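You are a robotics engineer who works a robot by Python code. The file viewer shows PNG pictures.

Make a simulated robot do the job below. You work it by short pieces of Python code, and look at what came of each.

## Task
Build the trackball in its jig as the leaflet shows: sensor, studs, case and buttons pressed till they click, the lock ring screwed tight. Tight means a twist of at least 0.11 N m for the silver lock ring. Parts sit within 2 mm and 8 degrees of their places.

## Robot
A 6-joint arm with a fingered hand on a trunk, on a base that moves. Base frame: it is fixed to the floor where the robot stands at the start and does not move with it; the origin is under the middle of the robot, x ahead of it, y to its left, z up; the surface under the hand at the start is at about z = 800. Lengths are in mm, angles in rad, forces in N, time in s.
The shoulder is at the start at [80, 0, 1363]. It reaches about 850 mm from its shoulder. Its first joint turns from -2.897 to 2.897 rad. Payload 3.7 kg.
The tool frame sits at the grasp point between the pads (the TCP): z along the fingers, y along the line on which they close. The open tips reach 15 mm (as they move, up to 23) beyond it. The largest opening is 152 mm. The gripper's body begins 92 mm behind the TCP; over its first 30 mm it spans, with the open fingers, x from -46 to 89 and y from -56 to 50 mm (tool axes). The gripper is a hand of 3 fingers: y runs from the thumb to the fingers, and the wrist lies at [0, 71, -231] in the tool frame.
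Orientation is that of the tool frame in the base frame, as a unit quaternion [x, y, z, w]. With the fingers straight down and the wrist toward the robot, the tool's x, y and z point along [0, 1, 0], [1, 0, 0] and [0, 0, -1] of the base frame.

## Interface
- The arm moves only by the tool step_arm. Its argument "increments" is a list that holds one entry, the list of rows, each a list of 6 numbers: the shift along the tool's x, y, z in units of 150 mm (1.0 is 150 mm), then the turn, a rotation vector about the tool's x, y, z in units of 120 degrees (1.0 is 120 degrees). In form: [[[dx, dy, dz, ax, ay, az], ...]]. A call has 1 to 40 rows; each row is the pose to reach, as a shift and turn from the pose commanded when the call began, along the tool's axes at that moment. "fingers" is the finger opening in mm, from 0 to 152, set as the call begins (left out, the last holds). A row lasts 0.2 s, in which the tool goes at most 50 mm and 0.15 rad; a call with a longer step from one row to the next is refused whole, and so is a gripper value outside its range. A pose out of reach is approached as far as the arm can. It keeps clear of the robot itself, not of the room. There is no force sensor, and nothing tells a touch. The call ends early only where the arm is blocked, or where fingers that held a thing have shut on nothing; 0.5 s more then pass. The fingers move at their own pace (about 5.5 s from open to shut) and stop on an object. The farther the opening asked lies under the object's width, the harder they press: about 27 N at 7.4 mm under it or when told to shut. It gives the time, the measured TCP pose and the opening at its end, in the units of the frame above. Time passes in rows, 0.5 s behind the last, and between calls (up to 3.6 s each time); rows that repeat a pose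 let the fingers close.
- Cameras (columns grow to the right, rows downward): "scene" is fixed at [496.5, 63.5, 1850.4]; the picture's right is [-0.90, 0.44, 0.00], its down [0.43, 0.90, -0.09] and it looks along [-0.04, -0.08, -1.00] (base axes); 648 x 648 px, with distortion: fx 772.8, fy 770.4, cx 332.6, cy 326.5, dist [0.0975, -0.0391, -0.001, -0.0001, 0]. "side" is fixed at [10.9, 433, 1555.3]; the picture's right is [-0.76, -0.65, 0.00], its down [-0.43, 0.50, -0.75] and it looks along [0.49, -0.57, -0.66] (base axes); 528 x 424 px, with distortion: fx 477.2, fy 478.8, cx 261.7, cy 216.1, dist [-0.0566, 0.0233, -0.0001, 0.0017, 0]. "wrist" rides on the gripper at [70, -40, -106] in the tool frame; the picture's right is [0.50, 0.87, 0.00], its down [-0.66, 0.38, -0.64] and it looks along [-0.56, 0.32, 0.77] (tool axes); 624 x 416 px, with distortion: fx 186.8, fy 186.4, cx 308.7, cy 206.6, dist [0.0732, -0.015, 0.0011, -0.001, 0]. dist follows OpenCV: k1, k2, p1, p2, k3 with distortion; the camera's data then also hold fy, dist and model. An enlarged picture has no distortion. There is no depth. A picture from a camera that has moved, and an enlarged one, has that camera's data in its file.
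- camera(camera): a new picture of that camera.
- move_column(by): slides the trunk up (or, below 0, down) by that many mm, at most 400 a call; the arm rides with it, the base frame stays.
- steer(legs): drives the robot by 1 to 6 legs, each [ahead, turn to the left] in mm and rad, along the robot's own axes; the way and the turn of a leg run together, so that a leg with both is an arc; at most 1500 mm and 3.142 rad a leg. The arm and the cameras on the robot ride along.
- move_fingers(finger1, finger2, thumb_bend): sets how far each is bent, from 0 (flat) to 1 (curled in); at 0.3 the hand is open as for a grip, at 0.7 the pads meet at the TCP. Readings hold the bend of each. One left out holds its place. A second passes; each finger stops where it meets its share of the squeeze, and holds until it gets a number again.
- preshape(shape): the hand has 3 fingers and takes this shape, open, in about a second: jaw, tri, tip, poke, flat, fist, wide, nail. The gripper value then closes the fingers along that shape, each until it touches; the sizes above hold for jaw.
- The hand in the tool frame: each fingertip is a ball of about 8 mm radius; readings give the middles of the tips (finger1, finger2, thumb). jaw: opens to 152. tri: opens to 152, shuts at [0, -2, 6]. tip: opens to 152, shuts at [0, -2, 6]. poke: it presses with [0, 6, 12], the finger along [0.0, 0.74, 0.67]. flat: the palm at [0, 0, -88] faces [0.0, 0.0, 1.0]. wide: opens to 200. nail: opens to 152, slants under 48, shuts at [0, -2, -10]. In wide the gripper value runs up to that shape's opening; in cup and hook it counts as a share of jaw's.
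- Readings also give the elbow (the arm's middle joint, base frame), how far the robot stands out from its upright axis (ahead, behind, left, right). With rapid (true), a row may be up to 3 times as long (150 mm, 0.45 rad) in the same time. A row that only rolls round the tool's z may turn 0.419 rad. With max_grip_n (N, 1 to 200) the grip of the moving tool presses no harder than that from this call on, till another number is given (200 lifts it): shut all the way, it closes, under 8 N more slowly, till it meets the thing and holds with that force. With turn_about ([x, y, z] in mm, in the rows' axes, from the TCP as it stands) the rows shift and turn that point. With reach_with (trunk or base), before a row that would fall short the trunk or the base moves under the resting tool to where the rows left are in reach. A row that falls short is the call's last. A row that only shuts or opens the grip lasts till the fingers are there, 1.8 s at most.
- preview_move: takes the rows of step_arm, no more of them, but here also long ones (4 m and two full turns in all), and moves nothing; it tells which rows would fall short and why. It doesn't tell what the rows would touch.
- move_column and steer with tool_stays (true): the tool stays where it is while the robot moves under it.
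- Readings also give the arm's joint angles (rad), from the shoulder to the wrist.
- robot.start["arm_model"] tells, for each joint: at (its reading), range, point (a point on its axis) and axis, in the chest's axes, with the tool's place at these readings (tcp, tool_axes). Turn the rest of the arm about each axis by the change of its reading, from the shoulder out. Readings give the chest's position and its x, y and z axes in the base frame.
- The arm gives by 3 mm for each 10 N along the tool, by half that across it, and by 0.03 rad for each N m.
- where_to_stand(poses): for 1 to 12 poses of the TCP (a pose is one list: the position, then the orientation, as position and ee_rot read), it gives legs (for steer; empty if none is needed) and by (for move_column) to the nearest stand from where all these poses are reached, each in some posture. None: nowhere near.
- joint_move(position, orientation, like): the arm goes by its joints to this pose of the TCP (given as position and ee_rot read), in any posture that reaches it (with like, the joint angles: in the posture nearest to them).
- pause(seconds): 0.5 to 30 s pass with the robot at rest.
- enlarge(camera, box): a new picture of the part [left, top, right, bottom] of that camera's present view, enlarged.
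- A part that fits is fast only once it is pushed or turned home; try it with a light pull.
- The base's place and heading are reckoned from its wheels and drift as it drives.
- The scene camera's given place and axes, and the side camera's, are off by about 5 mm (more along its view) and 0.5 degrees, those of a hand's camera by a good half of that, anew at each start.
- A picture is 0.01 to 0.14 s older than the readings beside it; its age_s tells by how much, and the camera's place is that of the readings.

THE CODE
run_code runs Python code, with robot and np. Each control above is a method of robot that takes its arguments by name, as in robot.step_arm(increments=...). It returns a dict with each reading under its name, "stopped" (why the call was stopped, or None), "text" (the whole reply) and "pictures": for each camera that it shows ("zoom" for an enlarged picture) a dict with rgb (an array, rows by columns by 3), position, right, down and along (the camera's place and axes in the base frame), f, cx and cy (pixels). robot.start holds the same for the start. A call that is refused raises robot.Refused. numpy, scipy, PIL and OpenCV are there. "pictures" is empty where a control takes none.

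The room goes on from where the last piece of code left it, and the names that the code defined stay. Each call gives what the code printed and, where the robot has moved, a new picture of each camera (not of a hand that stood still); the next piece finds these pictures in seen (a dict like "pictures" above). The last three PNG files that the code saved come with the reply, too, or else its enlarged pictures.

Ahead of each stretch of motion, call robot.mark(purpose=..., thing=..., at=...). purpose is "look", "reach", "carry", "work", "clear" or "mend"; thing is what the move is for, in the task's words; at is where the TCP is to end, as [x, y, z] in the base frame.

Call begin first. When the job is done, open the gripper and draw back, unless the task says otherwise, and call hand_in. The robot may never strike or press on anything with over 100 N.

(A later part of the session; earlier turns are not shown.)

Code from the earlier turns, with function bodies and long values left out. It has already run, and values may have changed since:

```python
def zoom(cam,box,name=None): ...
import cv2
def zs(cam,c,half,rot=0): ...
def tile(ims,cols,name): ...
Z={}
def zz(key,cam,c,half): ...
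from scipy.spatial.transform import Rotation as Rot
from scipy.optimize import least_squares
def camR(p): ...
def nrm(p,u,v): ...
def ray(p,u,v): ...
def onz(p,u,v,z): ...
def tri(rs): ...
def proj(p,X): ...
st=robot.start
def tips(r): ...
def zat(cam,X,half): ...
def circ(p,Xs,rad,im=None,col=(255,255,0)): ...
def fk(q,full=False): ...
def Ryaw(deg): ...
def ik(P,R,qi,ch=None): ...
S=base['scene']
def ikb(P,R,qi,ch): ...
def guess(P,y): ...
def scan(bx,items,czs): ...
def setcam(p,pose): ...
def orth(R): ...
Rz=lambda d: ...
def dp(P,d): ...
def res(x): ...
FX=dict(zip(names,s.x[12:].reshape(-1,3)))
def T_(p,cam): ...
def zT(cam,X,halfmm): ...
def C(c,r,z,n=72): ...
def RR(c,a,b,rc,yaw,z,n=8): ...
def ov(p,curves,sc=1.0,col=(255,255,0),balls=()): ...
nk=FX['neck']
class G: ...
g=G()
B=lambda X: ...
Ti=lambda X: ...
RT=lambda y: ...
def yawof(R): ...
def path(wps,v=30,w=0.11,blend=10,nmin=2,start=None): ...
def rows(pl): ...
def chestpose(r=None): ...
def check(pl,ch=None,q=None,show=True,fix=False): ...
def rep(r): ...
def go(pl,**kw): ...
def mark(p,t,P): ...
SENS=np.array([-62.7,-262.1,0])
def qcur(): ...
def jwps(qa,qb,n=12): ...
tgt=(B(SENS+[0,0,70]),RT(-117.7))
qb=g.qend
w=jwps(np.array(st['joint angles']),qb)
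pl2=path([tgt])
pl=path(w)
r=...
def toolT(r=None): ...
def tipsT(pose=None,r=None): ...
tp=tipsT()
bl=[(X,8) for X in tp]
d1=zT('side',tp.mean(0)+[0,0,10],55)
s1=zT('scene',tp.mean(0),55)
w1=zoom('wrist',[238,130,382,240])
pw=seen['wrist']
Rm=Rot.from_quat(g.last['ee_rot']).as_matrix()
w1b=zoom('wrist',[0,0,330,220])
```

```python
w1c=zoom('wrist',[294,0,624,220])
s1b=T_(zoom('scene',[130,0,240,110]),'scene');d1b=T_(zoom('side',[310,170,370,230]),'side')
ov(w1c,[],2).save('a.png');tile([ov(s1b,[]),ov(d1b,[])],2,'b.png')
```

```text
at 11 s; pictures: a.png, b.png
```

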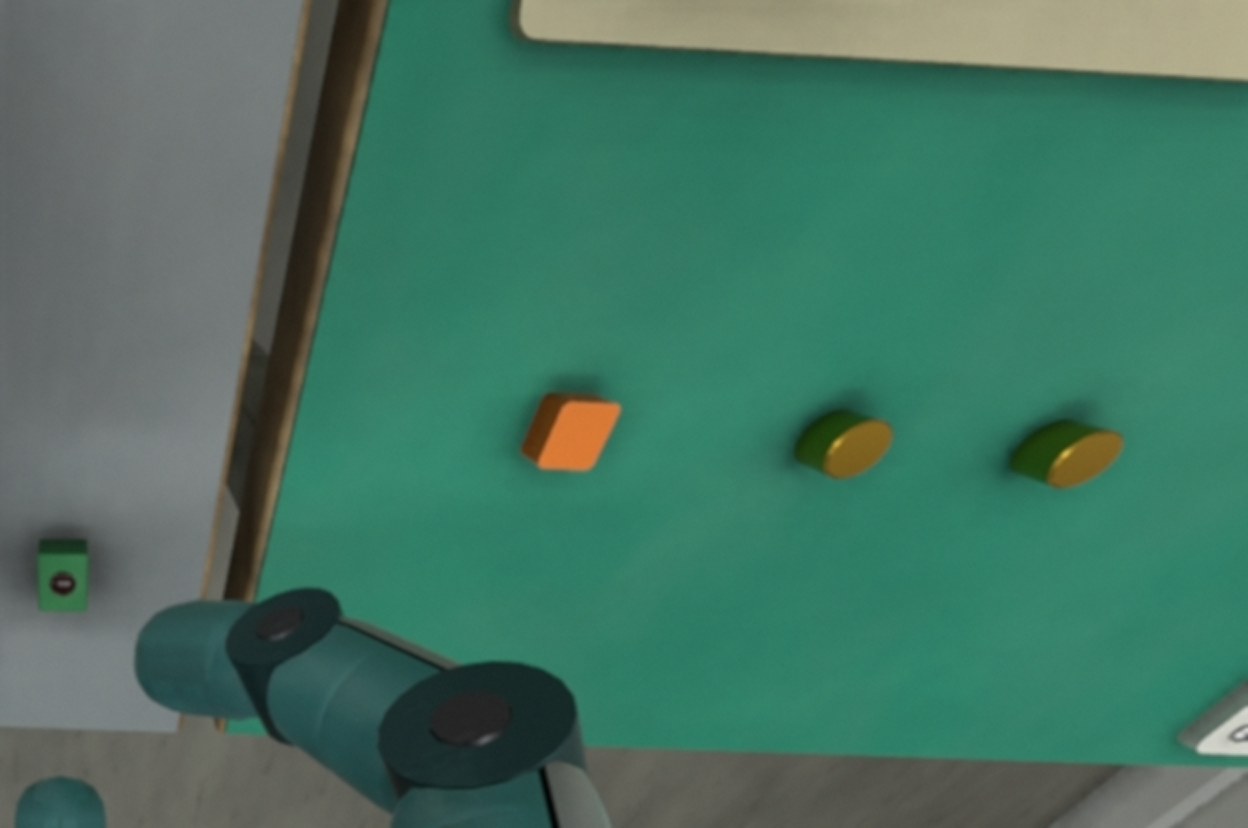

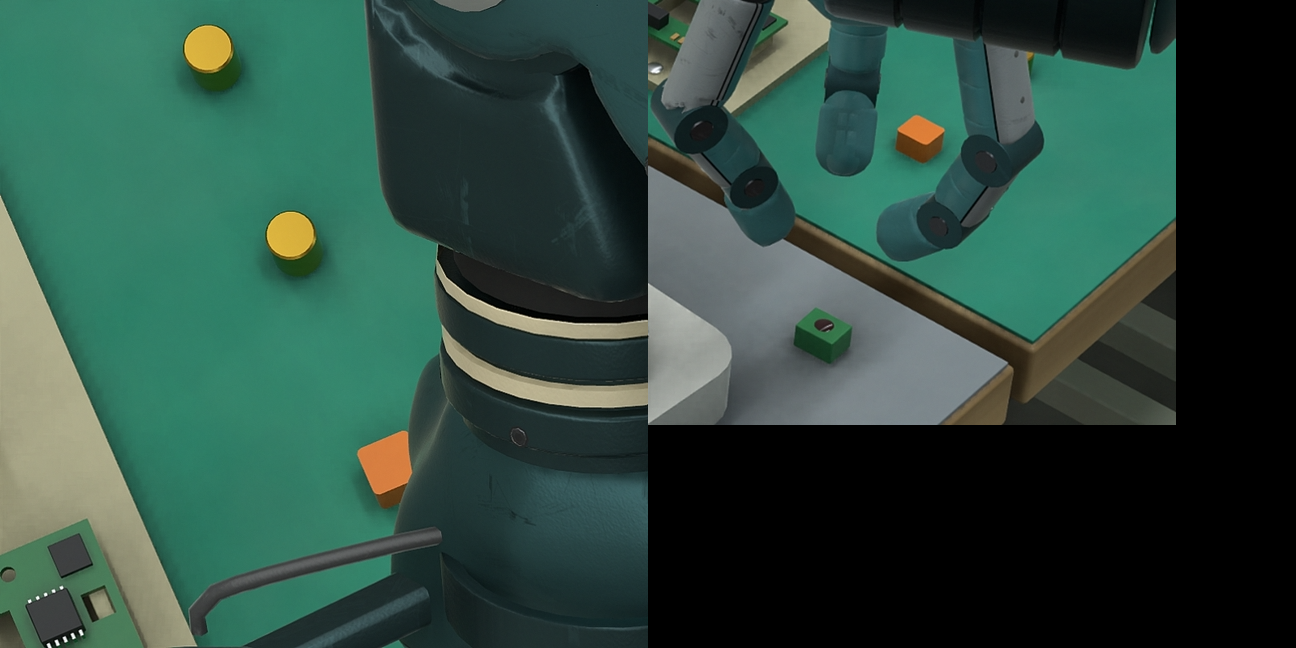

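```python
MR0=orth(np.array([[0.5,-0.6617,-0.559],[0.866,0.382,0.3228],[0,-0.645,0.764]]));Mt0=np.array([70.3,-40.5,-106.5])
def un(u,sc): return (np.array(u,float)+.5)/sc-.5
FA=[30,150,270]
def pin(i,side,prm):
    a=np.radians(FA[i]);er=np.array([np.cos(a),np.sin(a),0]);et=np.array([-np.sin(a),np.cos(a),0])
    return er*prm[0]+et*side*prm[2]+[0,0,prm[1]]
# tool angle grows clockwise seen from above: side +1 = face toward (azimuth-90)
CY=-4.5
pins=[(d1,2,-1,'m',un((141,253),1.5)),(d1,2,-1,'d',un((237,358),1.5)),(d1,1,1,'m',un((664,308),1.5)),(d1,1,1,'d',un((576,429),1.5)),
(d1b,2,-1,'m',(701-648,130)),(d1b,2,-1,'d',(754-648,187)),(d1b,1,1,'m',(986-648,160.5)),(d1b,1,1,'d',(938-648,226)),
(s1,1,1,'m',(1423-792,131)),(s1,1,1,'d',(1366-792,234)),(s1,2,-1,'m',(1132-792,566))]
wp=[(w1,2,1,'d',un((243,351),2)),(w1,0,-1,'d',un((1024,283),2)),(w1b,2,1,'m',un((707,714),2)),(w1c,0,-1,'m',un((470,717),2))]
swc=lambda n,a,b:FX[n]+Rz(CY)@[a,b,0]+[0,0,22-FX[n][2]]
sc3=lambda a,b,z:SENS+Rz(2.3)@[a,b,z]
wpts=[(w1,sc3(0,0,9.2),un((611,210),2),1),(w1,sc3(7.5,6,0),un((565,125),2),2),(w1,sc3(7.5,-6,0),un((657,125),2),2),(w1b,FX['screwB'],un((341,637),2),1),(w1b,FX['pcb2'],un((156,570),2),1),
(w1b,swc('sw1',-5,-10),un((861,60),2),1.5),(w1b,swc('sw2',-5,-10),un((578,16),2),1.5)]
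nkpts=[un(u,2) for u in [(559,340),(640,259),(823,440),(745,524),(600,450),(760,316)]]
Xo=tri([ray(s1b,394,468),ray(d1b,920-648,131)])[0];print(Xo)
P1,R1=toolT();Ps,Rs=toolT(st)
def wcam(pose,mt): return (pose[0]@mt[0],pose[1]+pose[0]@mt[1])
def res(x):
    A=dp((R1,P1),x[:6]);mt=dp((MR0,Mt0),x[6:12]);pr={'m':x[12:15],'d':x[15:18]};A0=dp((Rs,Ps),x[18:24]);r=[]
    for p,i,sd,k,u in pins:r+=list((proj(p,A[1]+A[0]@pin(i,sd,pr[k]))[0]-u)/1.0)
    for p,i,sd,k,u in wp:r+=list((proj(setcam(p,mt),pin(i,sd,pr[k]))[0]-u)/1.0)
    W=wcam(A,mt);W0=wcam(A0,mt)
    Y1=onz(s1b,291,234,x[24]);Y2=onz(s1b,208,48,x[24])
    for p,X,u,sg in wpts+[(w1c,Xo,un((579,436),2),1.5),(w1c,Y1,un((859,449),2),1),(w1c,Y2,un((1086,459),2),1)]:r+=list((proj(setcam(p,W),X)[0]-u)/sg)
    for u in nkpts:r.append((np.linalg.norm((onz(setcam(w1b,W),*u,37)-nk)[:2])-21)/0.3)
    for X,u in [(sc3(0,0,9.2),(140.5,173)),(FX['sw1'],(314,181)),(FX['sw2'],(360,114)),(Xo,(137,332)),(Y1,(112.5,386))]:r+=list((proj(setcam(Z['w0'],W0),X)[0]-u)/1)
    r+=list(x[:3]/[.005,.005,.02])+list(x[6:9]/.005)+list(x[9:12]/2.5)+[x[5]/1.5]+list(x[18:21]/[.004,.004,.01])+[(x[23]-x[5])/1]
    return np.array(r)
s=least_squares(res,np.r_[np.zeros(12),50,-35,11,35,-10,10,np.zeros(6),12],x_scale='jac')
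print(s.cost);print(np.degrees(s.x[:3]),s.x[3:6],np.degrees(s.x[6:9]),s.x[9:12],s.x[12:18],np.degrees(s.x[18:21]),s.x[21:]);print(s.fun)
print(np.sqrt(np.diag(np.linalg.inv(s.jac.T@s.jac))))
g.mt=dp((MR0,Mt0),s.x[6:12]);A1=dp((R1,P1),s.x[:6]);print(A1[1])
```

```text
[ -25.5  -368.27    8.68]
947.0224320877462
[0.08 0.88 0.53] [-2.21  1.59 -0.64] [-0.28  0.43  0.42] [-1.44  0.1   1.77] [ 55.01 -42.48   9.16  39.16 -13.98  10.3 ] [-0.04  0.02  0.35] [-1.27  0.47 -0.25 10.02]
[  3.3    2.52  -8.8   10.14   3.54   1.4   -7.09 -13.45   3.24   2.55  -7.37   8.96   3.22   1.09  -5.38 -10.65   8.33  -6.84  -5.66   3.27   0.89  -6.15
 -11.31 -16.14  -5.36  13.69  13.98   3.86   7.94  -2.1    2.25  -0.69   0.74  -1.     1.36  -1.08   0.26   1.63   0.15   0.93   2.23   0.97   1.89   1.11
  -1.62  -0.07   0.66  -0.67   0.68  -1.51  -2.49  -0.35   1.03  -2.15  -2.03  -0.28  -0.48  -0.77  -0.24   0.15   0.22   0.18   0.31  -0.04   0.33   0.83
   0.3    3.06   0.46  -0.98   1.5    1.47  -0.57   0.04   0.71  -0.43  -0.18   0.07   0.6    0.39]
[0.   0.   0.   0.12 0.13 1.29 0.   0.   0.   0.31 0.32 1.3  0.12 1.3  0.2  0.1  1.31 0.22 0.   0.   0.   0.96 0.88 1.5  1.05]
[ -63.03 -262.11   70.06]
at 11 s; pictures: none, as the robot has not moved
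```

```python
def pin(i,side,prm):
    a=np.radians(FA[i]);er=np.array([np.cos(a),np.sin(a),0]);et=np.array([-np.sin(a),np.cos(a),0])
    return er*(prm[0]+side*prm[4])+et*(side*prm[2]+prm[3])+[0,0,prm[1]+side*prm[5]]
def res2(x):
    A=dp((R1,P1),x[:6]);mt=dp((MR0,Mt0),x[6:12]);pr={'m':np.r_[x[12:15],x[25:28]],'d':np.r_[x[15:18],x[28:31]]};A0=dp((Rs,Ps),x[18:24]);r=[]
    for p,i,sd,k,u in pins:r+=list((proj(p,A[1]+A[0]@pin(i,sd,pr[k]))[0]-u)/1.0)
    for p,i,sd,k,u in wp:r+=list((proj(setcam(p,mt),pin(i,sd,pr[k]))[0]-u)/1.0)
    W=wcam(A,mt);W0=wcam(A0,mt)
    Y1=onz(s1b,291,234,x[24]);Y2=onz(s1b,208,48,x[24])
    for p,X,u,sg in wpts+[(w1c,Xo,un((579,436),2),1.5),(w1c,Y1,un((859,449),2),1),(w1c,Y2,un((1086,459),2),1)]:r+=list((proj(setcam(p,W),X)[0]-u)/sg)
    for u in nkpts:r.append((np.linalg.norm((onz(setcam(w1b,W),*u,37)-nk)[:2])-21)/0.3)
    for X,u in [(sc3(0,0,9.2),(140.5,173)),(FX['sw1'],(314,181)),(FX['sw2'],(360,114)),(Xo,(137,332)),(Y1,(112.5,386))]:r+=list((proj(setcam(Z['w0'],W0),X)[0]-u)/1)
    r+=list(x[:3]/[.005,.005,.02])+list(x[6:9]/.005)+list(x[9:12]/2.5)+[x[5]/1.5]+list(x[18:21]/[.004,.004,.01])+[(x[23]-x[5])/1]+list(x[[26,27,29,30]]/1.0)
    return np.array(r)
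s=least_squares(res2,np.r_[np.zeros(12),50,-35,11,35,-10,10,np.zeros(6),12,np.zeros(6)],x_scale='jac')
print(s.cost);print(np.degrees(s.x[:3]),s.x[3:6],np.degrees(s.x[6:9]),s.x[9:12],s.x[12:18],np.degrees(s.x[18:21]),s.x[21:]);print(s.fun)
g.mt=dp((MR0,Mt0),s.x[6:12]);A1=dp((R1,P1),s.x[:6]);print(A1[1])
W=wcam(A1,g.mt);tp=tipsT((A1[1],A1[0]));bl=[(X,8) for X in tp]
tile([ov(setcam(w1,W),[],1.2,balls=bl),ov(d1,[],1.2,balls=bl)],2,'a.png')
```

```text
417.0220368761364
[0.14 2.15 0.15] [-4.17  2.51 -0.16] [ 0.89  1.77 -0.08] [-2.08  2.41  0.44] [ 54.7  -42.59   8.77  39.86 -16.43  12.87] [-0.21  0.03  0.02] [ 2.03 -5.46  0.79  6.7   0.59 -0.77 -0.11 -6.34 -2.36  8.88]
[  0.22   2.92  -0.33   0.83   0.54  -1.93  -3.7   -2.56   0.73   2.88  -0.45   1.35   0.77  -1.63  -2.61  -1.76  10.64  -2.74  -9.65   1.26   0.25  -1.26
 -10.05  -7.35  -0.39   0.68  11.14   4.54   2.53   3.44   1.21   0.73   0.38  -0.32   1.04  -0.28   0.77   0.29   1.5   -1.01   2.01   0.7    2.3    0.74
  -1.12   0.96   0.32  -0.66   0.4   -0.99  -3.11  -1.53   2.39  -0.82  -1.74  -0.42   0.54  -1.1   -0.2   -0.19   0.06   0.1   -0.18   0.6   -0.37   1.5
   0.5    7.51   0.13   3.12   6.18  -0.27  -0.83   0.96   0.18  -0.11  -0.9    0.13   0.03   0.95  -0.77  -0.11  -2.36   8.88]
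[ -64.98 -261.19   70.54]
at 11 s; pictures: a.png
```

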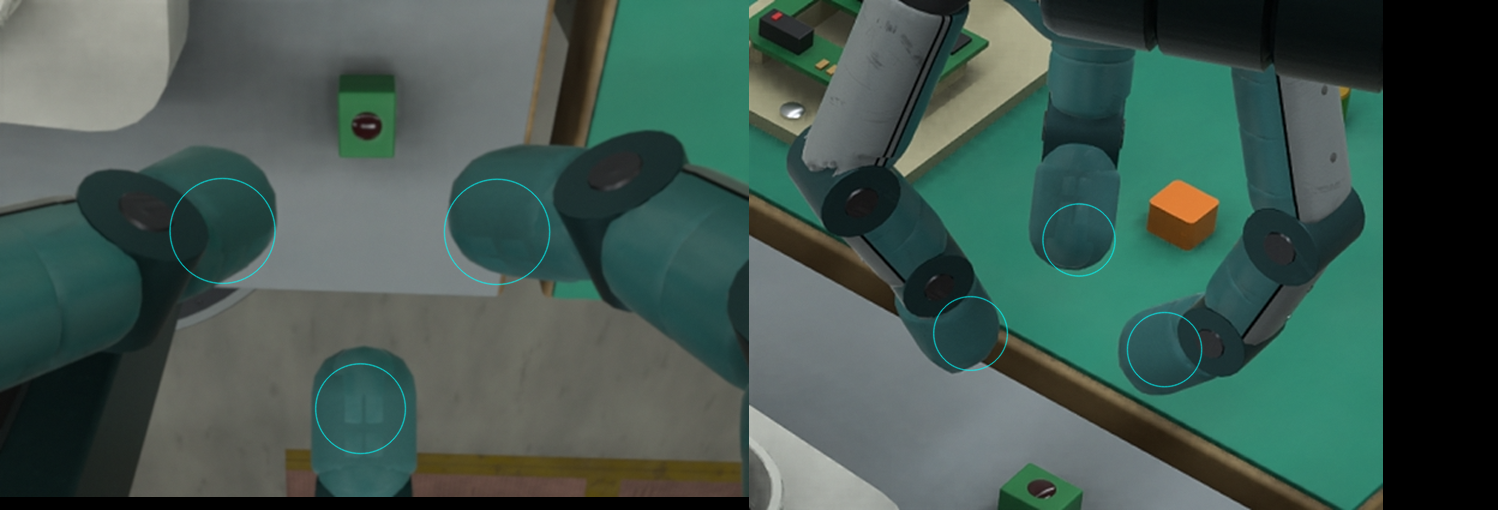

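```python
def res3(x):
    A=dp((R1,P1),x[:6]);mt=dp((MR0,Mt0),x[6:12]);A0=dp((Rs,Ps),x[18:24]);r=[]
    def pr(k,i):
        b=np.r_[x[12:15] if k=='m' else x[15:18],0,0,0]
        if i==2:b[:2]+=x[25:27] if k=='m' else x[27:29]
        return b
    for p,i,sd,k,u in pins:r+=list((proj(p,A[1]+A[0]@pin(i,sd,pr(k,i)))[0]-u)/1.0)
    for p,i,sd,k,u in wp:r+=list((proj(setcam(p,mt),pin(i,sd,pr(k,i)))[0]-u)/1.0)
    W=wcam(A,mt);W0=wcam(A0,mt)
    Y1=onz(s1b,291,234,x[24]);Y2=onz(s1b,208,48,x[24])
    for p,X,u,sg in wpts+[(w1c,Xo,un((579,436),2),1.5),(w1c,Y1,un((859,449),2),1),(w1c,Y2,un((1086,459),2),1)]:r+=list((proj(setcam(p,W),X)[0]-u)/sg)
    for u in nkpts:r.append((np.linalg.norm((onz(setcam(w1b,W),*u,37)-nk)[:2])-21)/0.3)
    for X,u in [(sc3(0,0,9.2),(140.5,173)),(FX['sw1'],(314,181)),(FX['sw2'],(360,114)),(Xo,(137,332)),(Y1,(112.5,386))]:r+=list((proj(setcam(Z['w0'],W0),X)[0]-u)/1)
    r+=list(x[:3]/[.005,.005,.02])+list(x[6:9]/.005)+list(x[9:12]/2.5)+[x[5]/1.5]+list(x[18:21]/[.004,.004,.01])+[(x[23]-x[5])/1]
    return np.array(r)
s=least_squares(res3,np.r_[np.zeros(12),50,-35,11,35,-10,10,np.zeros(6),12,np.zeros(4)],x_scale='jac')
print(s.cost);print(np.degrees(s.x[:3]),s.x[3:6],np.degrees(s.x[6:9]),s.x[9:12],s.x[12:18],np.degrees(s.x[18:21]),s.x[21:]);print(s.fun)
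g.mt=dp((MR0,Mt0),s.x[6:12]);A1=dp((R1,P1),s.x[:6]);print(A1[1])
W=wcam(A1,g.mt);tp=tipsT((A1[1],A1[0]));bl=[(X,8) for X in tp]
tile([ov(setcam(w1,W),[],1.2,balls=bl),ov(d1,[],1.2,balls=bl)],2,'a.png')
```

```text
27.472546899782962
[0.04 0.32 0.42] [-1.95  1.26 -0.7 ] [-0.08  0.14  0.22] [-1.43  0.82  1.93] [ 53.47 -42.7    9.42  40.76  -9.69   8.78] [0.03 0.   0.13] [-1.24  1.57 -0.66  9.45  3.18 -1.01 -4.57 -5.43]
[-0.92 -0.1  -0.15 -0.33 -1.6   0.44 -0.47 -0.1  -0.2   0.41 -0.3   0.41 -0.97  0.31  0.03  0.25  0.96 -1.88 -0.38  0.63  0.42 -0.61  0.17  0.1   0.85  0.14
  0.03  0.07 -0.58  0.15  0.64 -0.45  0.05 -0.84  0.66 -0.83  0.35  0.4   0.86 -0.79  2.    0.8   2.35  0.85 -2.13  0.46 -0.15  0.17  0.14 -0.29 -2.83 -1.51
  2.12 -0.54 -1.34 -0.71 -0.57 -0.76 -0.34  0.32  0.23  0.25  0.36 -0.17  0.53  0.4   0.13  1.12  0.37 -0.27  0.5   0.76 -0.57  0.33  0.77 -0.46  0.14  0.01
  0.23  0.04]
[ -62.77 -262.44   70.  ]
at 11 s; pictures: a.png
```

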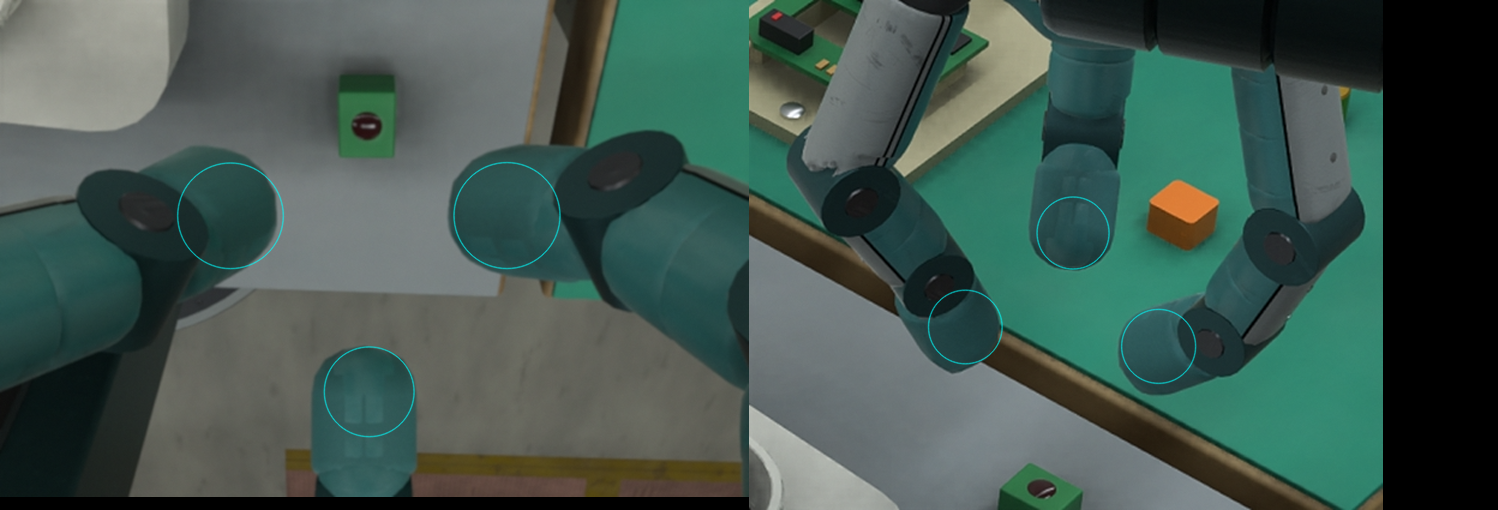

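```python
g.To=g.To+np.array([1.9,-1.3,0.7]);g.P=B(A1[1])
GS=SENS+[0.8,0,15.0]
mark('reach','sensor',B(GS))
r=go(path([(B(GS),g.R)],v=15))
def look(X,h=32,wbox=(258,160,362,230),sc=1.3,curves=(),name='a.png',balls=True,pose=None):
    g.d=zT('side',X,h);g.w=zoom('wrist',list(wbox))
    P,R=pose or (Ti(g.P),g.TR.T@g.R);bl=[(x,8) for x in tipsT((P,R))] if balls else ()
    g.w=setcam(g.w,wcam((R,P),g.mt))
    tile([ov(g.w,curves,sc,balls=bl),ov(g.d,curves,sc,balls=bl)],2,name)
sbox=lambda c,y,z:[RR(c,7.5,6,.1,y,z),RR(c,7.5,6,.1,y,z+9)]
look(SENS+[0,0,10],curves=sbox(SENS,2.3,0))
```

```text
t 12.4 stopped None | T pos [ -61.37 -262.02   14.9 ] yaw -117.95 | meas-cmd [ 0.53  0.07 -0.1 ] [ 0.22 -0.06 -0.25] 
   w 32.5 [0.62, 0.62, 0.61] [[20.9, 12.1, 5.8], [-20.9, 12.1, 5.7], [-0.1, -24.0, 6.3]] q [1.166, 0.368, 0.0, 0.883, 0.543, -1.702, 0.867] chest [167.9, -0.9, 1466.1]
at 12 s; pictures: scene, wrist, side, a.png
```

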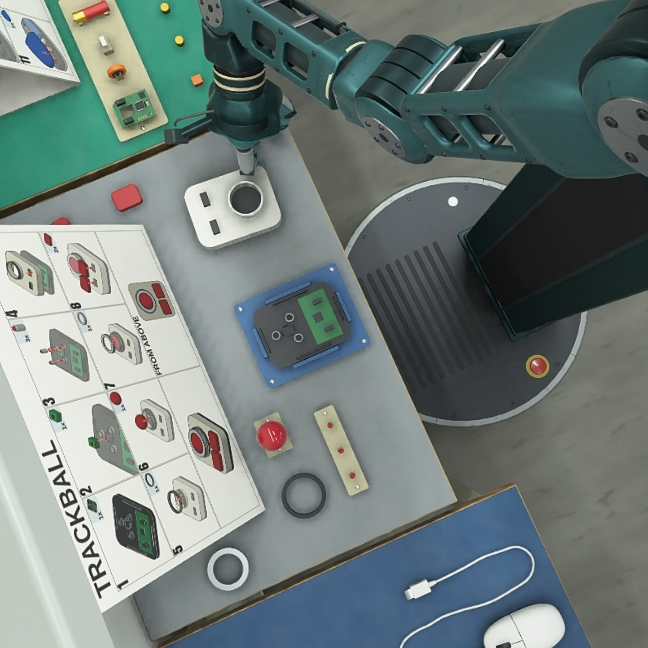

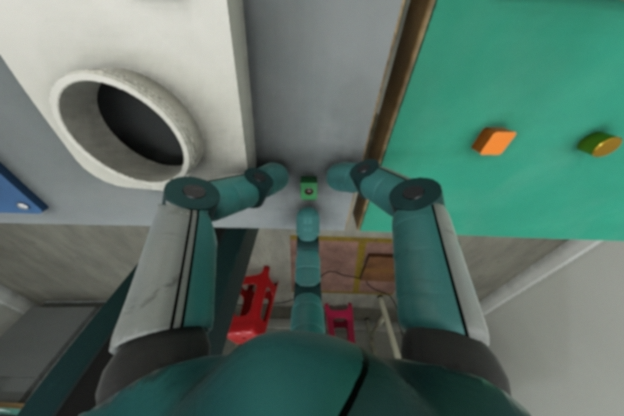

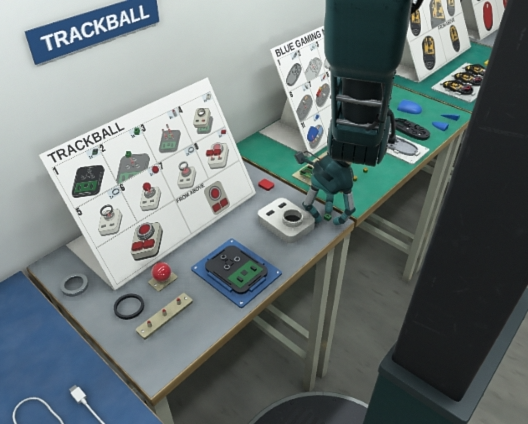

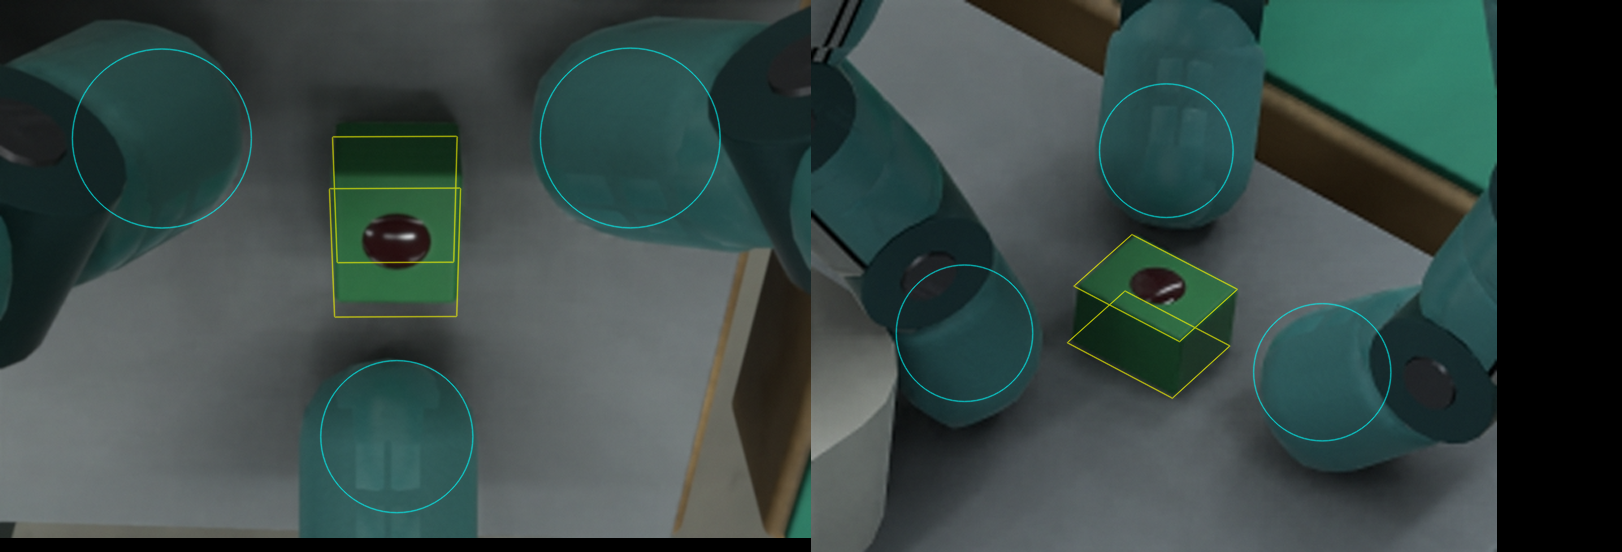

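```python
from scipy.ndimage import map_coordinates
def projv(p,X):
    c=(X-p['position'])@camR(p);return c[:,:2]/c[:,2:3]*p['f']+[p['cx'],p['cy']],c[:,2]
def samp(curves,step=2.0):
    Xs=[];Ts=[]
    for cu in curves:
        stp=step
        if isinstance(cu,tuple):cu,stp=cu
        cu=np.array(cu,float);L=np.r_[0,np.cumsum(np.linalg.norm(np.diff(cu,axis=0),axis=1))];s=np.arange(stp/2,L[-1],stp)
        f=lambda s:np.array([np.interp(s,L,cu[:,k]) for k in range(3)]).T
        t=f(s+.2)-f(s-.2);Xs.append(f(s));Ts.append(t/np.linalg.norm(t,axis=1)[:,None])
    return np.vstack(Xs),np.vstack(Ts)
def handballs(r=None):
    out=[]
    for i,t in enumerate((r or g.last)['fingertips']):
        a=np.radians(FA[i]);er=np.array([np.cos(a),np.sin(a),0]);rr=np.hypot(t[0],t[1]);ez=np.array([0,0,1.])
        ch=[np.array(t),er*(rr+max(0,15-.25*(rr-24)))+ez*-13,er*(54+.35*(rr-24))-42*ez,er*35-100*ez]
        for a_,b_ in zip(ch,ch[1:]):
            for s in np.linspace(0,1,8):out.append((a_+(b_-a_)*s,12.5 if a_[2]>-20 else 16))
    out.append((np.array([0,0,-125.]),52));return out
def visible(X,cam,occ):
    ok=np.ones(len(X),bool);d=X-cam;L=np.linalg.norm(d,axis=1);d=d/L[:,None]
    for c,r in occ:
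        s=d@(c-cam);ok&=~((np.linalg.norm(c-cam-d*s[:,None],axis=1)<r)&(s<L+2)&(s>0))
    return ok
def edges(p,X,Tn,rng_mm,minmag=3.0):
    if 'fl' not in p:p['fl']=cv2.GaussianBlur(np.sqrt(p['rgb'].astype(np.float32)*255),(0,0),1.0)
    u,z=projv(p,X);u2,_=projv(p,X+Tn*.1);t=u2-u;t/=np.linalg.norm(t,axis=1)[:,None]+1e-9;n=np.c_[-t[:,1],t[:,0]]
    H,Wd=p['rgb'].shape[:2];rp=np.maximum(rng_mm*p['f']/np.maximum(z,1),2.5)
    ok=(z>20)&(u[:,0]>rp)&(u[:,0]<Wd-rp)&(u[:,1]>rp)&(u[:,1]<H-rp)
    s=np.linspace(-1,1,61)[None]*rp[:,None];U=u[:,None]+s[...,None]*n[:,None]
    gr=np.zeros(s.shape)
    for k in range(3):
        f=lambda V:map_coordinates(p['fl'][...,k],[V[...,1],V[...,0]],order=1,mode='nearest')
        gr+=(f(U+.75*n[:,None])-f(U-.75*n[:,None]))**2
    gr=np.sqrt(gr)/1.5;pk=np.zeros_like(gr);m=(gr[:,1:-1]>=gr[:,:-2])&(gr[:,1:-1]>=gr[:,2:]);pk[:,1:-1]=gr[:,1:-1]*m
    j=np.argmax(pk*np.exp(-.7*np.linspace(-1,1,61)**2),axis=1);i=np.arange(len(X))
    ok&=pk[i,j]>minmag
    return ok,U[i,j],n,z/p['f']
def wtiles(): return [zoom('wrist',b) for b in([248,140,372,222],[170,60,450,246],[0,0,330,260],[294,0,624,260])]
g.dR=A1[0]@R1.T
def handfit(curves,extra=(),tl=None,init=None,show=None,rngs=(2.5,1.5,.9,.7)):
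    tl=tl or wtiles();X,Tn=samp(curves);Pm,Rm=toolT();Rm=g.dR@Rm;A=(Rm,Pm if init is None else np.array(init,float));occ=handballs()+list(extra)
    for rg in rngs:
        W=wcam(A,g.mt);vis=visible((X-A[1])@A[0],g.mt[1],occ);E=[];used=np.zeros(len(X),bool)
        for p in tl:
            q=setcam(p,W);ok,U,n,sc=edges(q,X,Tn,rg);p['fl']=q['fl'];ok&=vis&~used;used|=ok;E.append((p,X[ok],U[ok],n[ok],sc[ok]))
        def f(x):
            W=wcam(dp((Rm,Pm),x),g.mt)
            e=np.concatenate([((projv(setcam(p,W),X_)[0]-U)*n).sum(1)*sc for p,X_,U,n,sc in E if len(X_)])/0.2
            return np.r_[np.sign(e)*np.sqrt(np.log1p(e*e))*0.5,x[:3]/0.003,x[3:]/3]
        s=least_squares(f,np.r_[Rot.from_matrix(A[0]@Rm.T).as_rotvec(),A[1]-Pm]+1e-5,x_scale=[.01]*3+[1]*3);A=dp((Rm,Pm),s.x)
    W=wcam(A,g.mt);e=np.concatenate([((projv(setcam(p,W),X_)[0]-U)*n).sum(1)*sc for p,X_,U,n,sc in E if len(X_)])
    print('hand',A[1],'yaw',round(np.degrees(np.arctan2(A[0][1,1],A[0][0,1])),2),'zaxis(deg)',np.degrees(A[0][:2,2]),'| -cmd',A[1]-Ti(g.P),'-read',s.x[3:],np.degrees(s.x[:3]),'n',len(e),'med',round(np.median(abs(e)),2))
    g.A=A;g.tl=[setcam(p,W) for p in tl]
    if show:tile([ov(p,[c[0] if isinstance(c,tuple) else c for c in curves]) for p in g.tl],2,show)
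    return A
cc=nk+Rz(CY)@[20,0,0]
Y1=onz(s1b,291,234,9.5)
mc=[(C(nk,21,37),2),(RR(cc,56.4,44.3,14,CY,22),4),(RR(SENS,7.3,5.9,.1,2.3,9),1),(C(SENS,3.25,9.2),1),(C(Y1,7,9.3),3),(np.array([[-96,-58,4.],[-96,58,4]]),4),(np.array([[-92,-62,0.],[50,-62,0]]),4)]
A=handfit(mc,show='a.png')
```

```text
hand [ -63.05 -262.03   15.77] yaw -117.42 zaxis(deg) [0.08 0.08] | -cmd [-1.15  0.07  0.77] -read [-1.68 -0.02  0.87] [-0.19 -0.35  0.11] n 192 med 0.09
at 12 s; pictures: a.png
```

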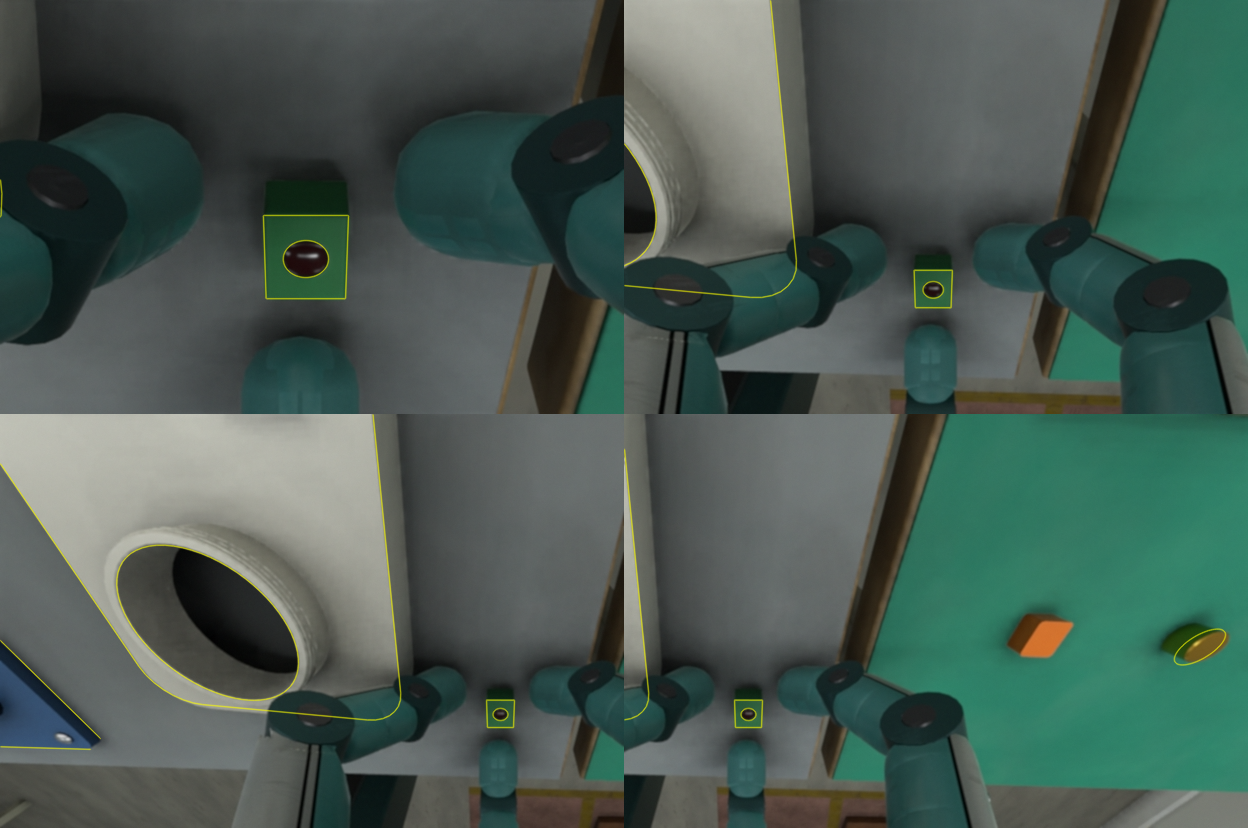

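```python
g.dR=Rot.from_rotvec(Rot.from_matrix(g.dR).as_rotvec()*[0,0,1.1]).as_matrix()
def sync(A=None):
    """take the fitted pose as the commanded one"""
    A=A or g.A;g.To=g.P-g.TR@A[1]
sync()
t=(B([-62.0,-262.2,14.6]),g.R)
r=go([t]*5,fingers=0,max_grip_n=12)
A=handfit(mc[:2]+mc[5:],init=Ti(g.P))
look(SENS+[0,0,10],curves=sbox(SENS,2.3,0),pose=(A[1],A[0]))
```

```text
t 13.8 stopped None | T pos [ -61.92 -262.23   15.37] yaw -117.95 | meas-cmd [ 0.08 -0.03  0.77] [ 0.   -0.   -0.25] 
   w 12.4 [0.67, 0.68, 0.67] [[13.5, 7.2, 5.2], [-11.8, 6.7, 4.7], [-0.2, -12.7, 5.3]] q [1.162, 0.374, 0.0, 0.874, 0.545, -1.695, 0.867] chest [168.1, -0.8, 1466.1]
hand [ -61.1  -262.94   15.96] yaw -117.53 zaxis(deg) [ 0.1  -0.23] | -cmd [ 0.9  -0.74  1.36] -read [ 0.81 -0.71  0.59] [-0.23 -0.1  -0.05] n 126 med 0.07
at 14 s; pictures: scene, wrist, side, a.png
```

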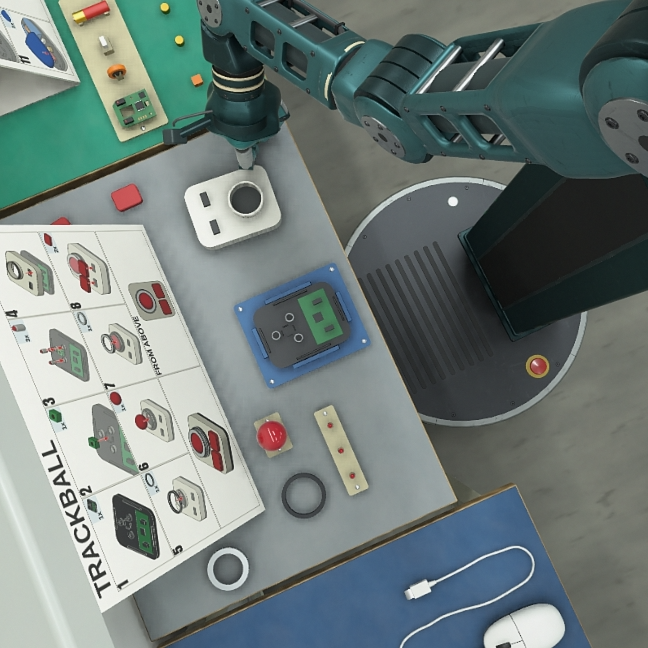

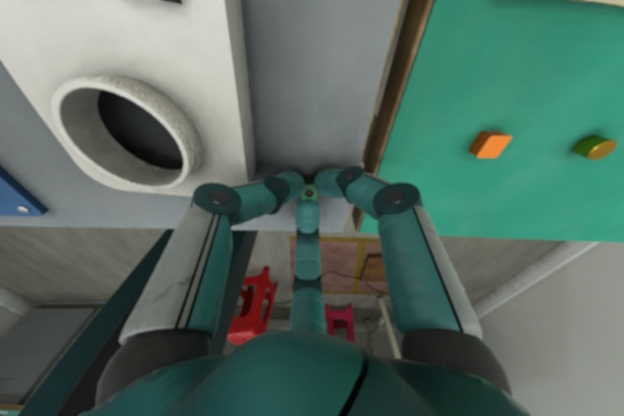

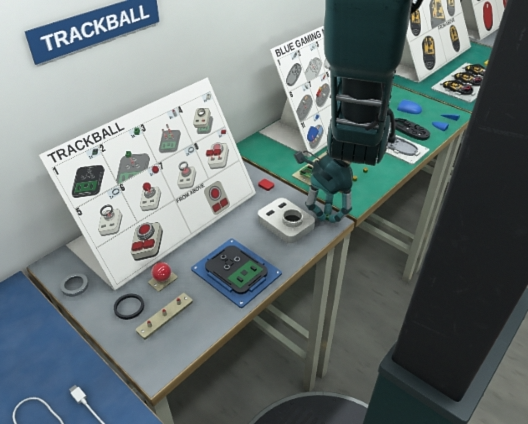

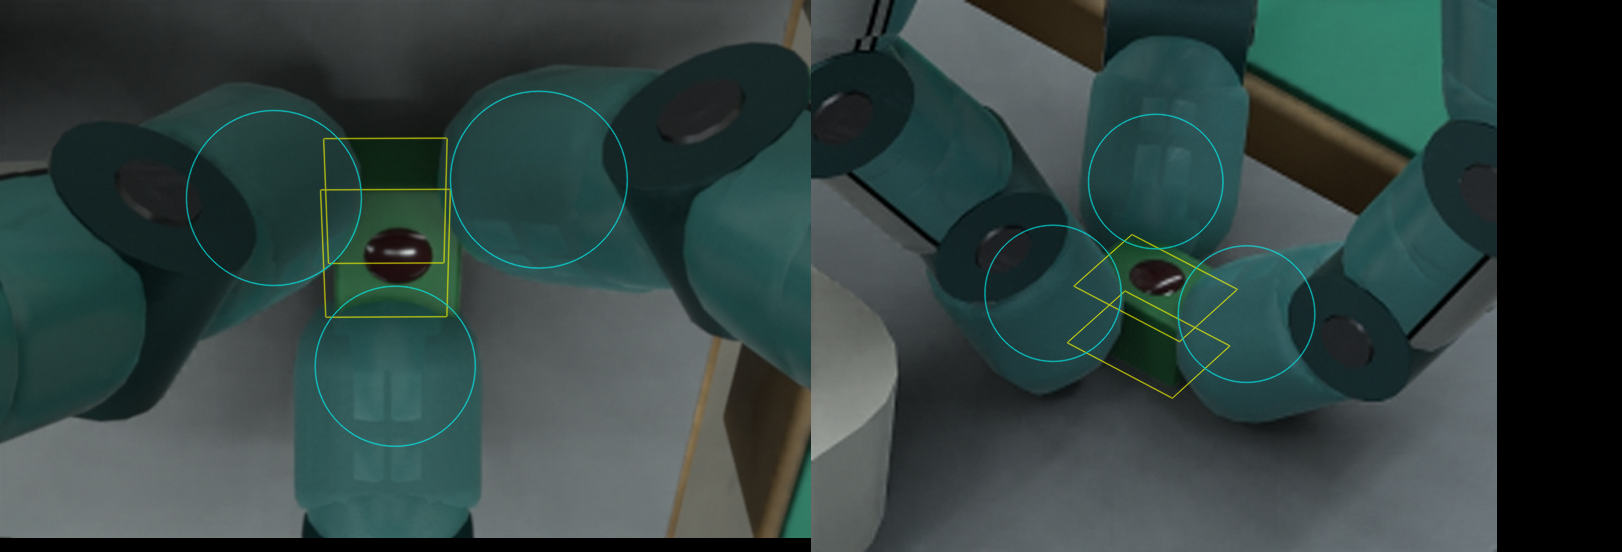

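```python
mark('carry','sensor',B([1,0,28]))
r=go(path([(B([-62.0,-262.2,34]),g.R)],v=8))
A=handfit(mc[:2]+mc[5:],init=Ti(g.P))
look(A[1]-[0,0,6],curves=sbox(A[1]+[-1.2,-0.2,0],2.3,A[1][2]-16),pose=(A[1],A[0]),balls=False,h=24,wbox=(273,168,345,216))
```

```text
t 14.9 stopped None | T pos [ -61.42 -262.02   34.27] yaw -117.95 | meas-cmd [0.58 0.17 0.27] [ 0.22 -0.06 -0.25] 
   w 12.9 [0.67, 0.68, 0.67] [[13.5, 7.2, 5.2], [-11.8, 6.7, 4.7], [-0.2, -12.7, 5.3]] q [1.164, 0.34, 0.0, 1.0, 0.553, -1.777, 0.918] chest [168.0, -0.6, 1466.1]
hand [ -61.62 -262.6    33.92] yaw -117.49 zaxis(deg) [ 0.05 -0.13] | -cmd [ 0.38 -0.4  -0.08] -read [-0.2  -0.58 -0.35] [-0.35 -0.   -0.01] n 140 med 0.08
at 15 s; pictures: scene, wrist, side, a.png
```

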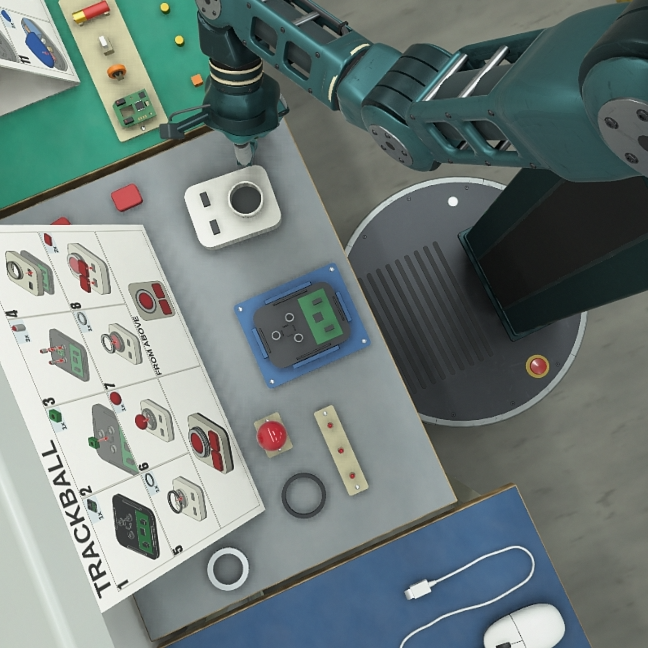

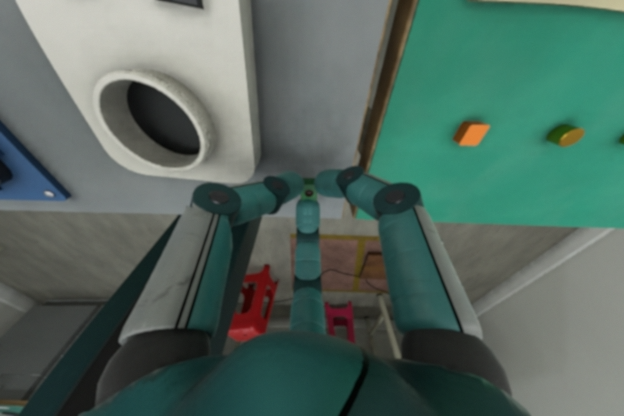

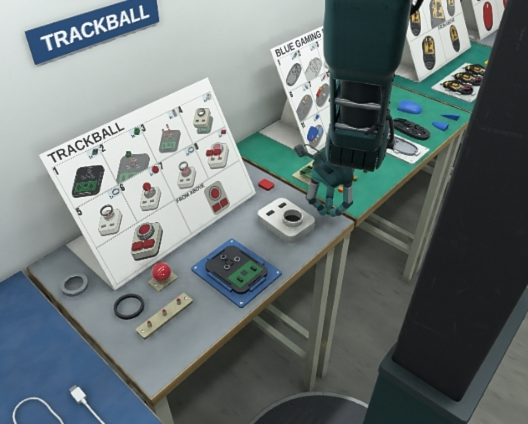

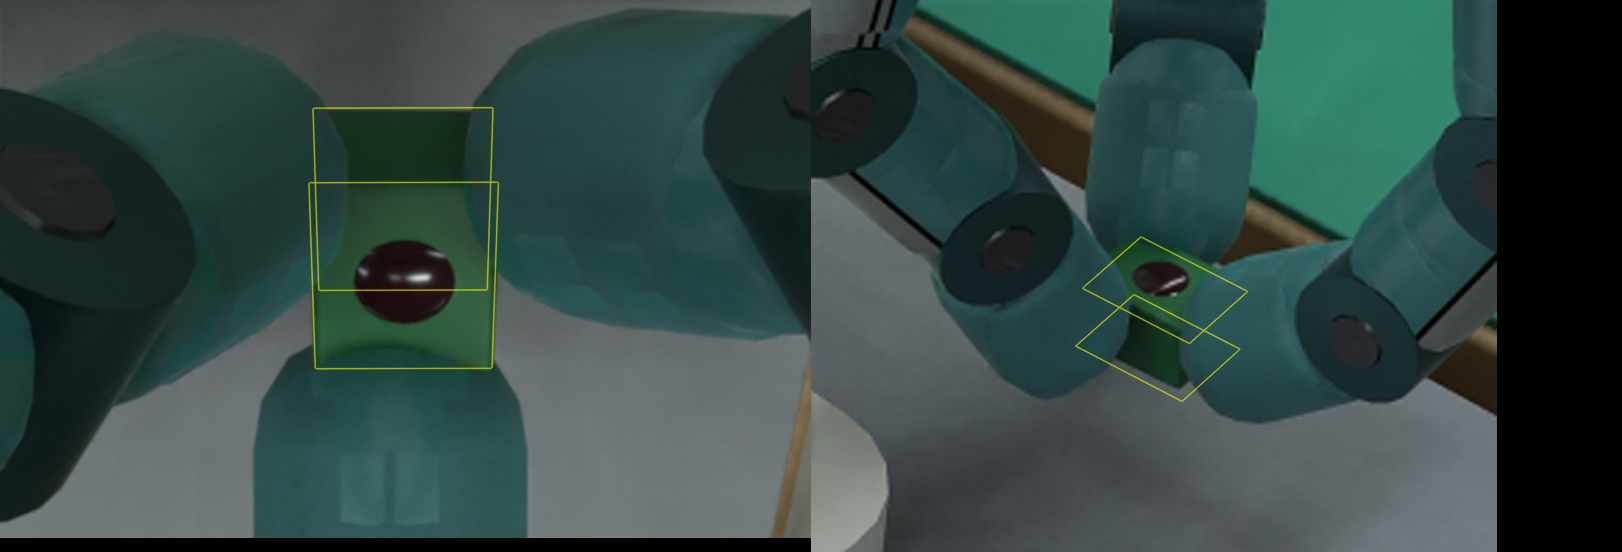

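```python
def turn(d,R=None): return Rz(d)@(g.R if R is None else R)
Rn=turn(-2.3)
pl=path([(B([-62,-258,68]),g.R),(B([-18,-85,70]),Rn),(B([0.5,0,55]),Rn),(B([0.5,0,35]),Rn)],v=28,blend=8)
check(pl[::3]);print(robot.preview_move(increments=rows(pl))['text'])
r=go(pl)
SOCK=[np.array([17.5,0,18.]),np.array([-8.75,-15.16,18.]),np.array([-8.75,15.16,18.])]
pcb=np.array([FX[k] for k in('pcb1','pcb2','pcb3','pcb4','pcb1')])
mj=[(C(s_,4.35,18),1.5) for s_ in SOCK]+[(pcb,3),(RR((-20,0),76,62,5,0,4),5)]
A=handfit(mj,init=Ti(g.P),show='b.png',rngs=(4,2.5,1.5,.9,.7))
look(A[1]-[0,0,10],curves=sbox(A[1]+[-0.6,-0.2,0],0,A[1][2]-15)+[RR((0,0),7.5,6,.1,0,12)],pose=(A[1],A[0]),balls=False,h=26,wbox=(264,155,354,215))
```

```text
[ -62.   -260.94   44.18] -118 tilt 0.0 [ 1.16  0.32  1.08  0.56 -1.83  0.95] 0.0 0.18
[ -48.04 -203.12   68.63] -118 tilt 0.0 [ 1.06  0.15  1.42  0.63 -1.9   1.15] 0.0 0.1
[ -27.45 -122.14   69.57] -120 tilt 0.0 [ 0.85 -0.01  1.62  0.68 -1.8   1.36] 0.0 0.21
[ -8.52 -41.44  62.31] -120 tilt 0.0 [ 0.58 -0.12  1.71  0.7  -1.6   1.56] 0.0 0.4
[ 0.5 -0.  35. ] -120 tilt 0.0 [ 0.42 -0.14  1.62  0.7  -1.42  1.62] 0.0 0.59
every row is in reach
fingertips at the last pose, as now bent (base frame): [[518.0, -55.0, 830.0], [497.0, -41.0, 831.0], [517.0, -32.0, 830.0]]
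t 17.5 stopped stopped in row 12: the held thing left the tool; the commanded pose is now the measured one | T pos [ -4.89 -14.26  56.97] yaw -120.2 | meas-cmd [ -5.85 -14.08  21.97] [ 0.13  0.44 -0.2 ] 
   w 0.0 [0.69, 0.69, 0.7] [[7.3, 3.7, 7.7], [-7.7, 3.9, 7.9], [0.2, -7.9, 6.5]] q [0.482, -0.143, 0.0, 1.705, 0.695, -1.52, 1.627] chest [167.6, -0.1, 1467.4]
time: 17.5
position: [503.2, -55.5, 856.9]
ee_rot: [0.961, -0.276, -0.004, 0.0]
width: 0.0
shape: jaw
bend: [0.69, 0.69, 0.7]
fingertips: [[7.3, 3.7, 7.7], [-7.7, 3.9, 7.9], [0.2, -7.9, 6.5]]
joint angles: [0.482, -0.143, 0.0, 1.705, 0.695, -1.52, 1.627]
elbow: [234.3, 1.9, 1120.7]
joints allow a turn about the tool's z of: [1.047, -0.873]
trunk travel left (down, up): [-828.0, 12.0]
robot x, y, heading: [167.7, -1.1, -0.008]
stands out: [447.0, 268.0, 304.0, 304.0]
chest position: [167.6, -0.1, 1467.4]
chest axes: [[1.0, -0.0029, -0.0001], [0.0029, 1.0, -0.0003], [0.0001, 0.0003, 1.0]]
stopped in row 12: the held thing left the tool; the commanded pose is now the measured one
Traceback (most recent call last):
  File "code26", line 6, in <module>
    r=go(pl)
  File "code14", line 53, in go
    if r['stopped']: print(r['text']); raise RuntimeError('stopped')
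                                       ^^^^^^^^^^^^^^^^^^^^^^^^^^^^^
RuntimeError: stopped
at 17 s; pictures: scene, wrist, side
```

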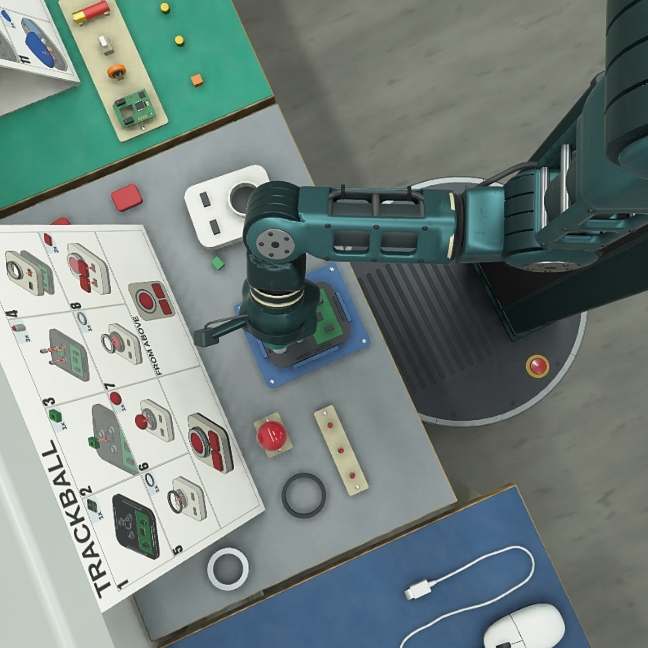

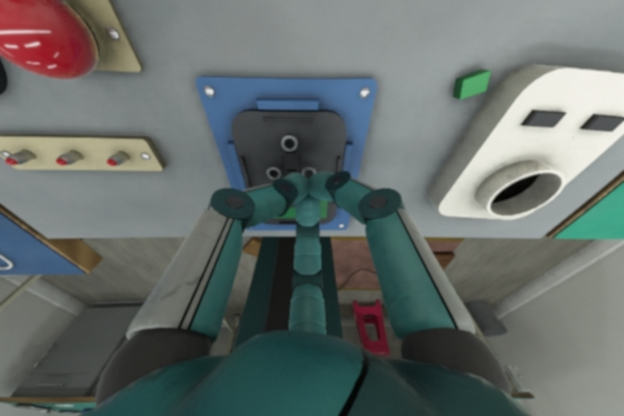

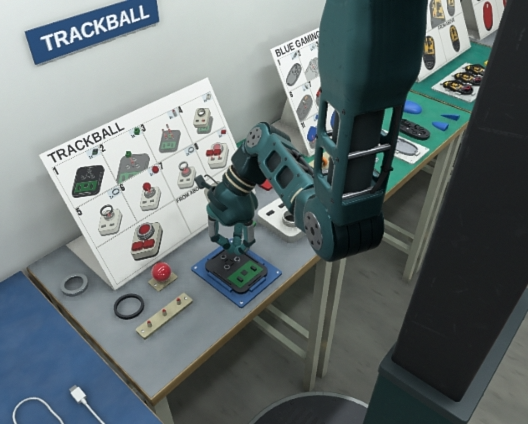

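```python
g.P=np.array(g.last['position']);g.R=Rot.from_quat(g.last['ee_rot']).as_matrix()
SOCK=[np.array([17.5,0,18.]),np.array([-8.75,-15.16,18.]),np.array([-8.75,15.16,18.])]
pcb=np.array([FX[k] for k in('pcb1','pcb2','pcb3','pcb4','pcb1')])
mj=[(C(s_,4.35,18),1.5) for s_ in SOCK]+[(pcb,3),(RR((-20,0),76,62,5,0,4),5)]
A=handfit(mj,init=Ti(g.P),rngs=(4,2.5,1.5,.9,.7))
Xs=onz(T_(S,'scene'),218,263,9);print(Xs)
sA=zT('scene',Xs,18);dA=zT('side',Xs,18);wA=setcam(zoom('wrist',[430,56,514,112]),wcam(A,g.mt));wB=setcam(zoom('wrist',[380,50,624,230]),wcam(A,g.mt))
tile([ov(sA,[]),ov(dA,[]),ov(wA,[]),ov(wB,[c[0] for c in mc[:2]])],2,'a.png')
```

```text
hand [ -5.59 -14.86  55.24] yaw -119.7 zaxis(deg) [-0.61  0.08] | -cmd [-0.7  -0.6  -1.73] -read [-0.7  -0.6  -1.73] [-0.03  0.17  0.03] n 114 med 0.06
[  50.12 -123.47    9.  ]
at 17 s; pictures: a.png
```

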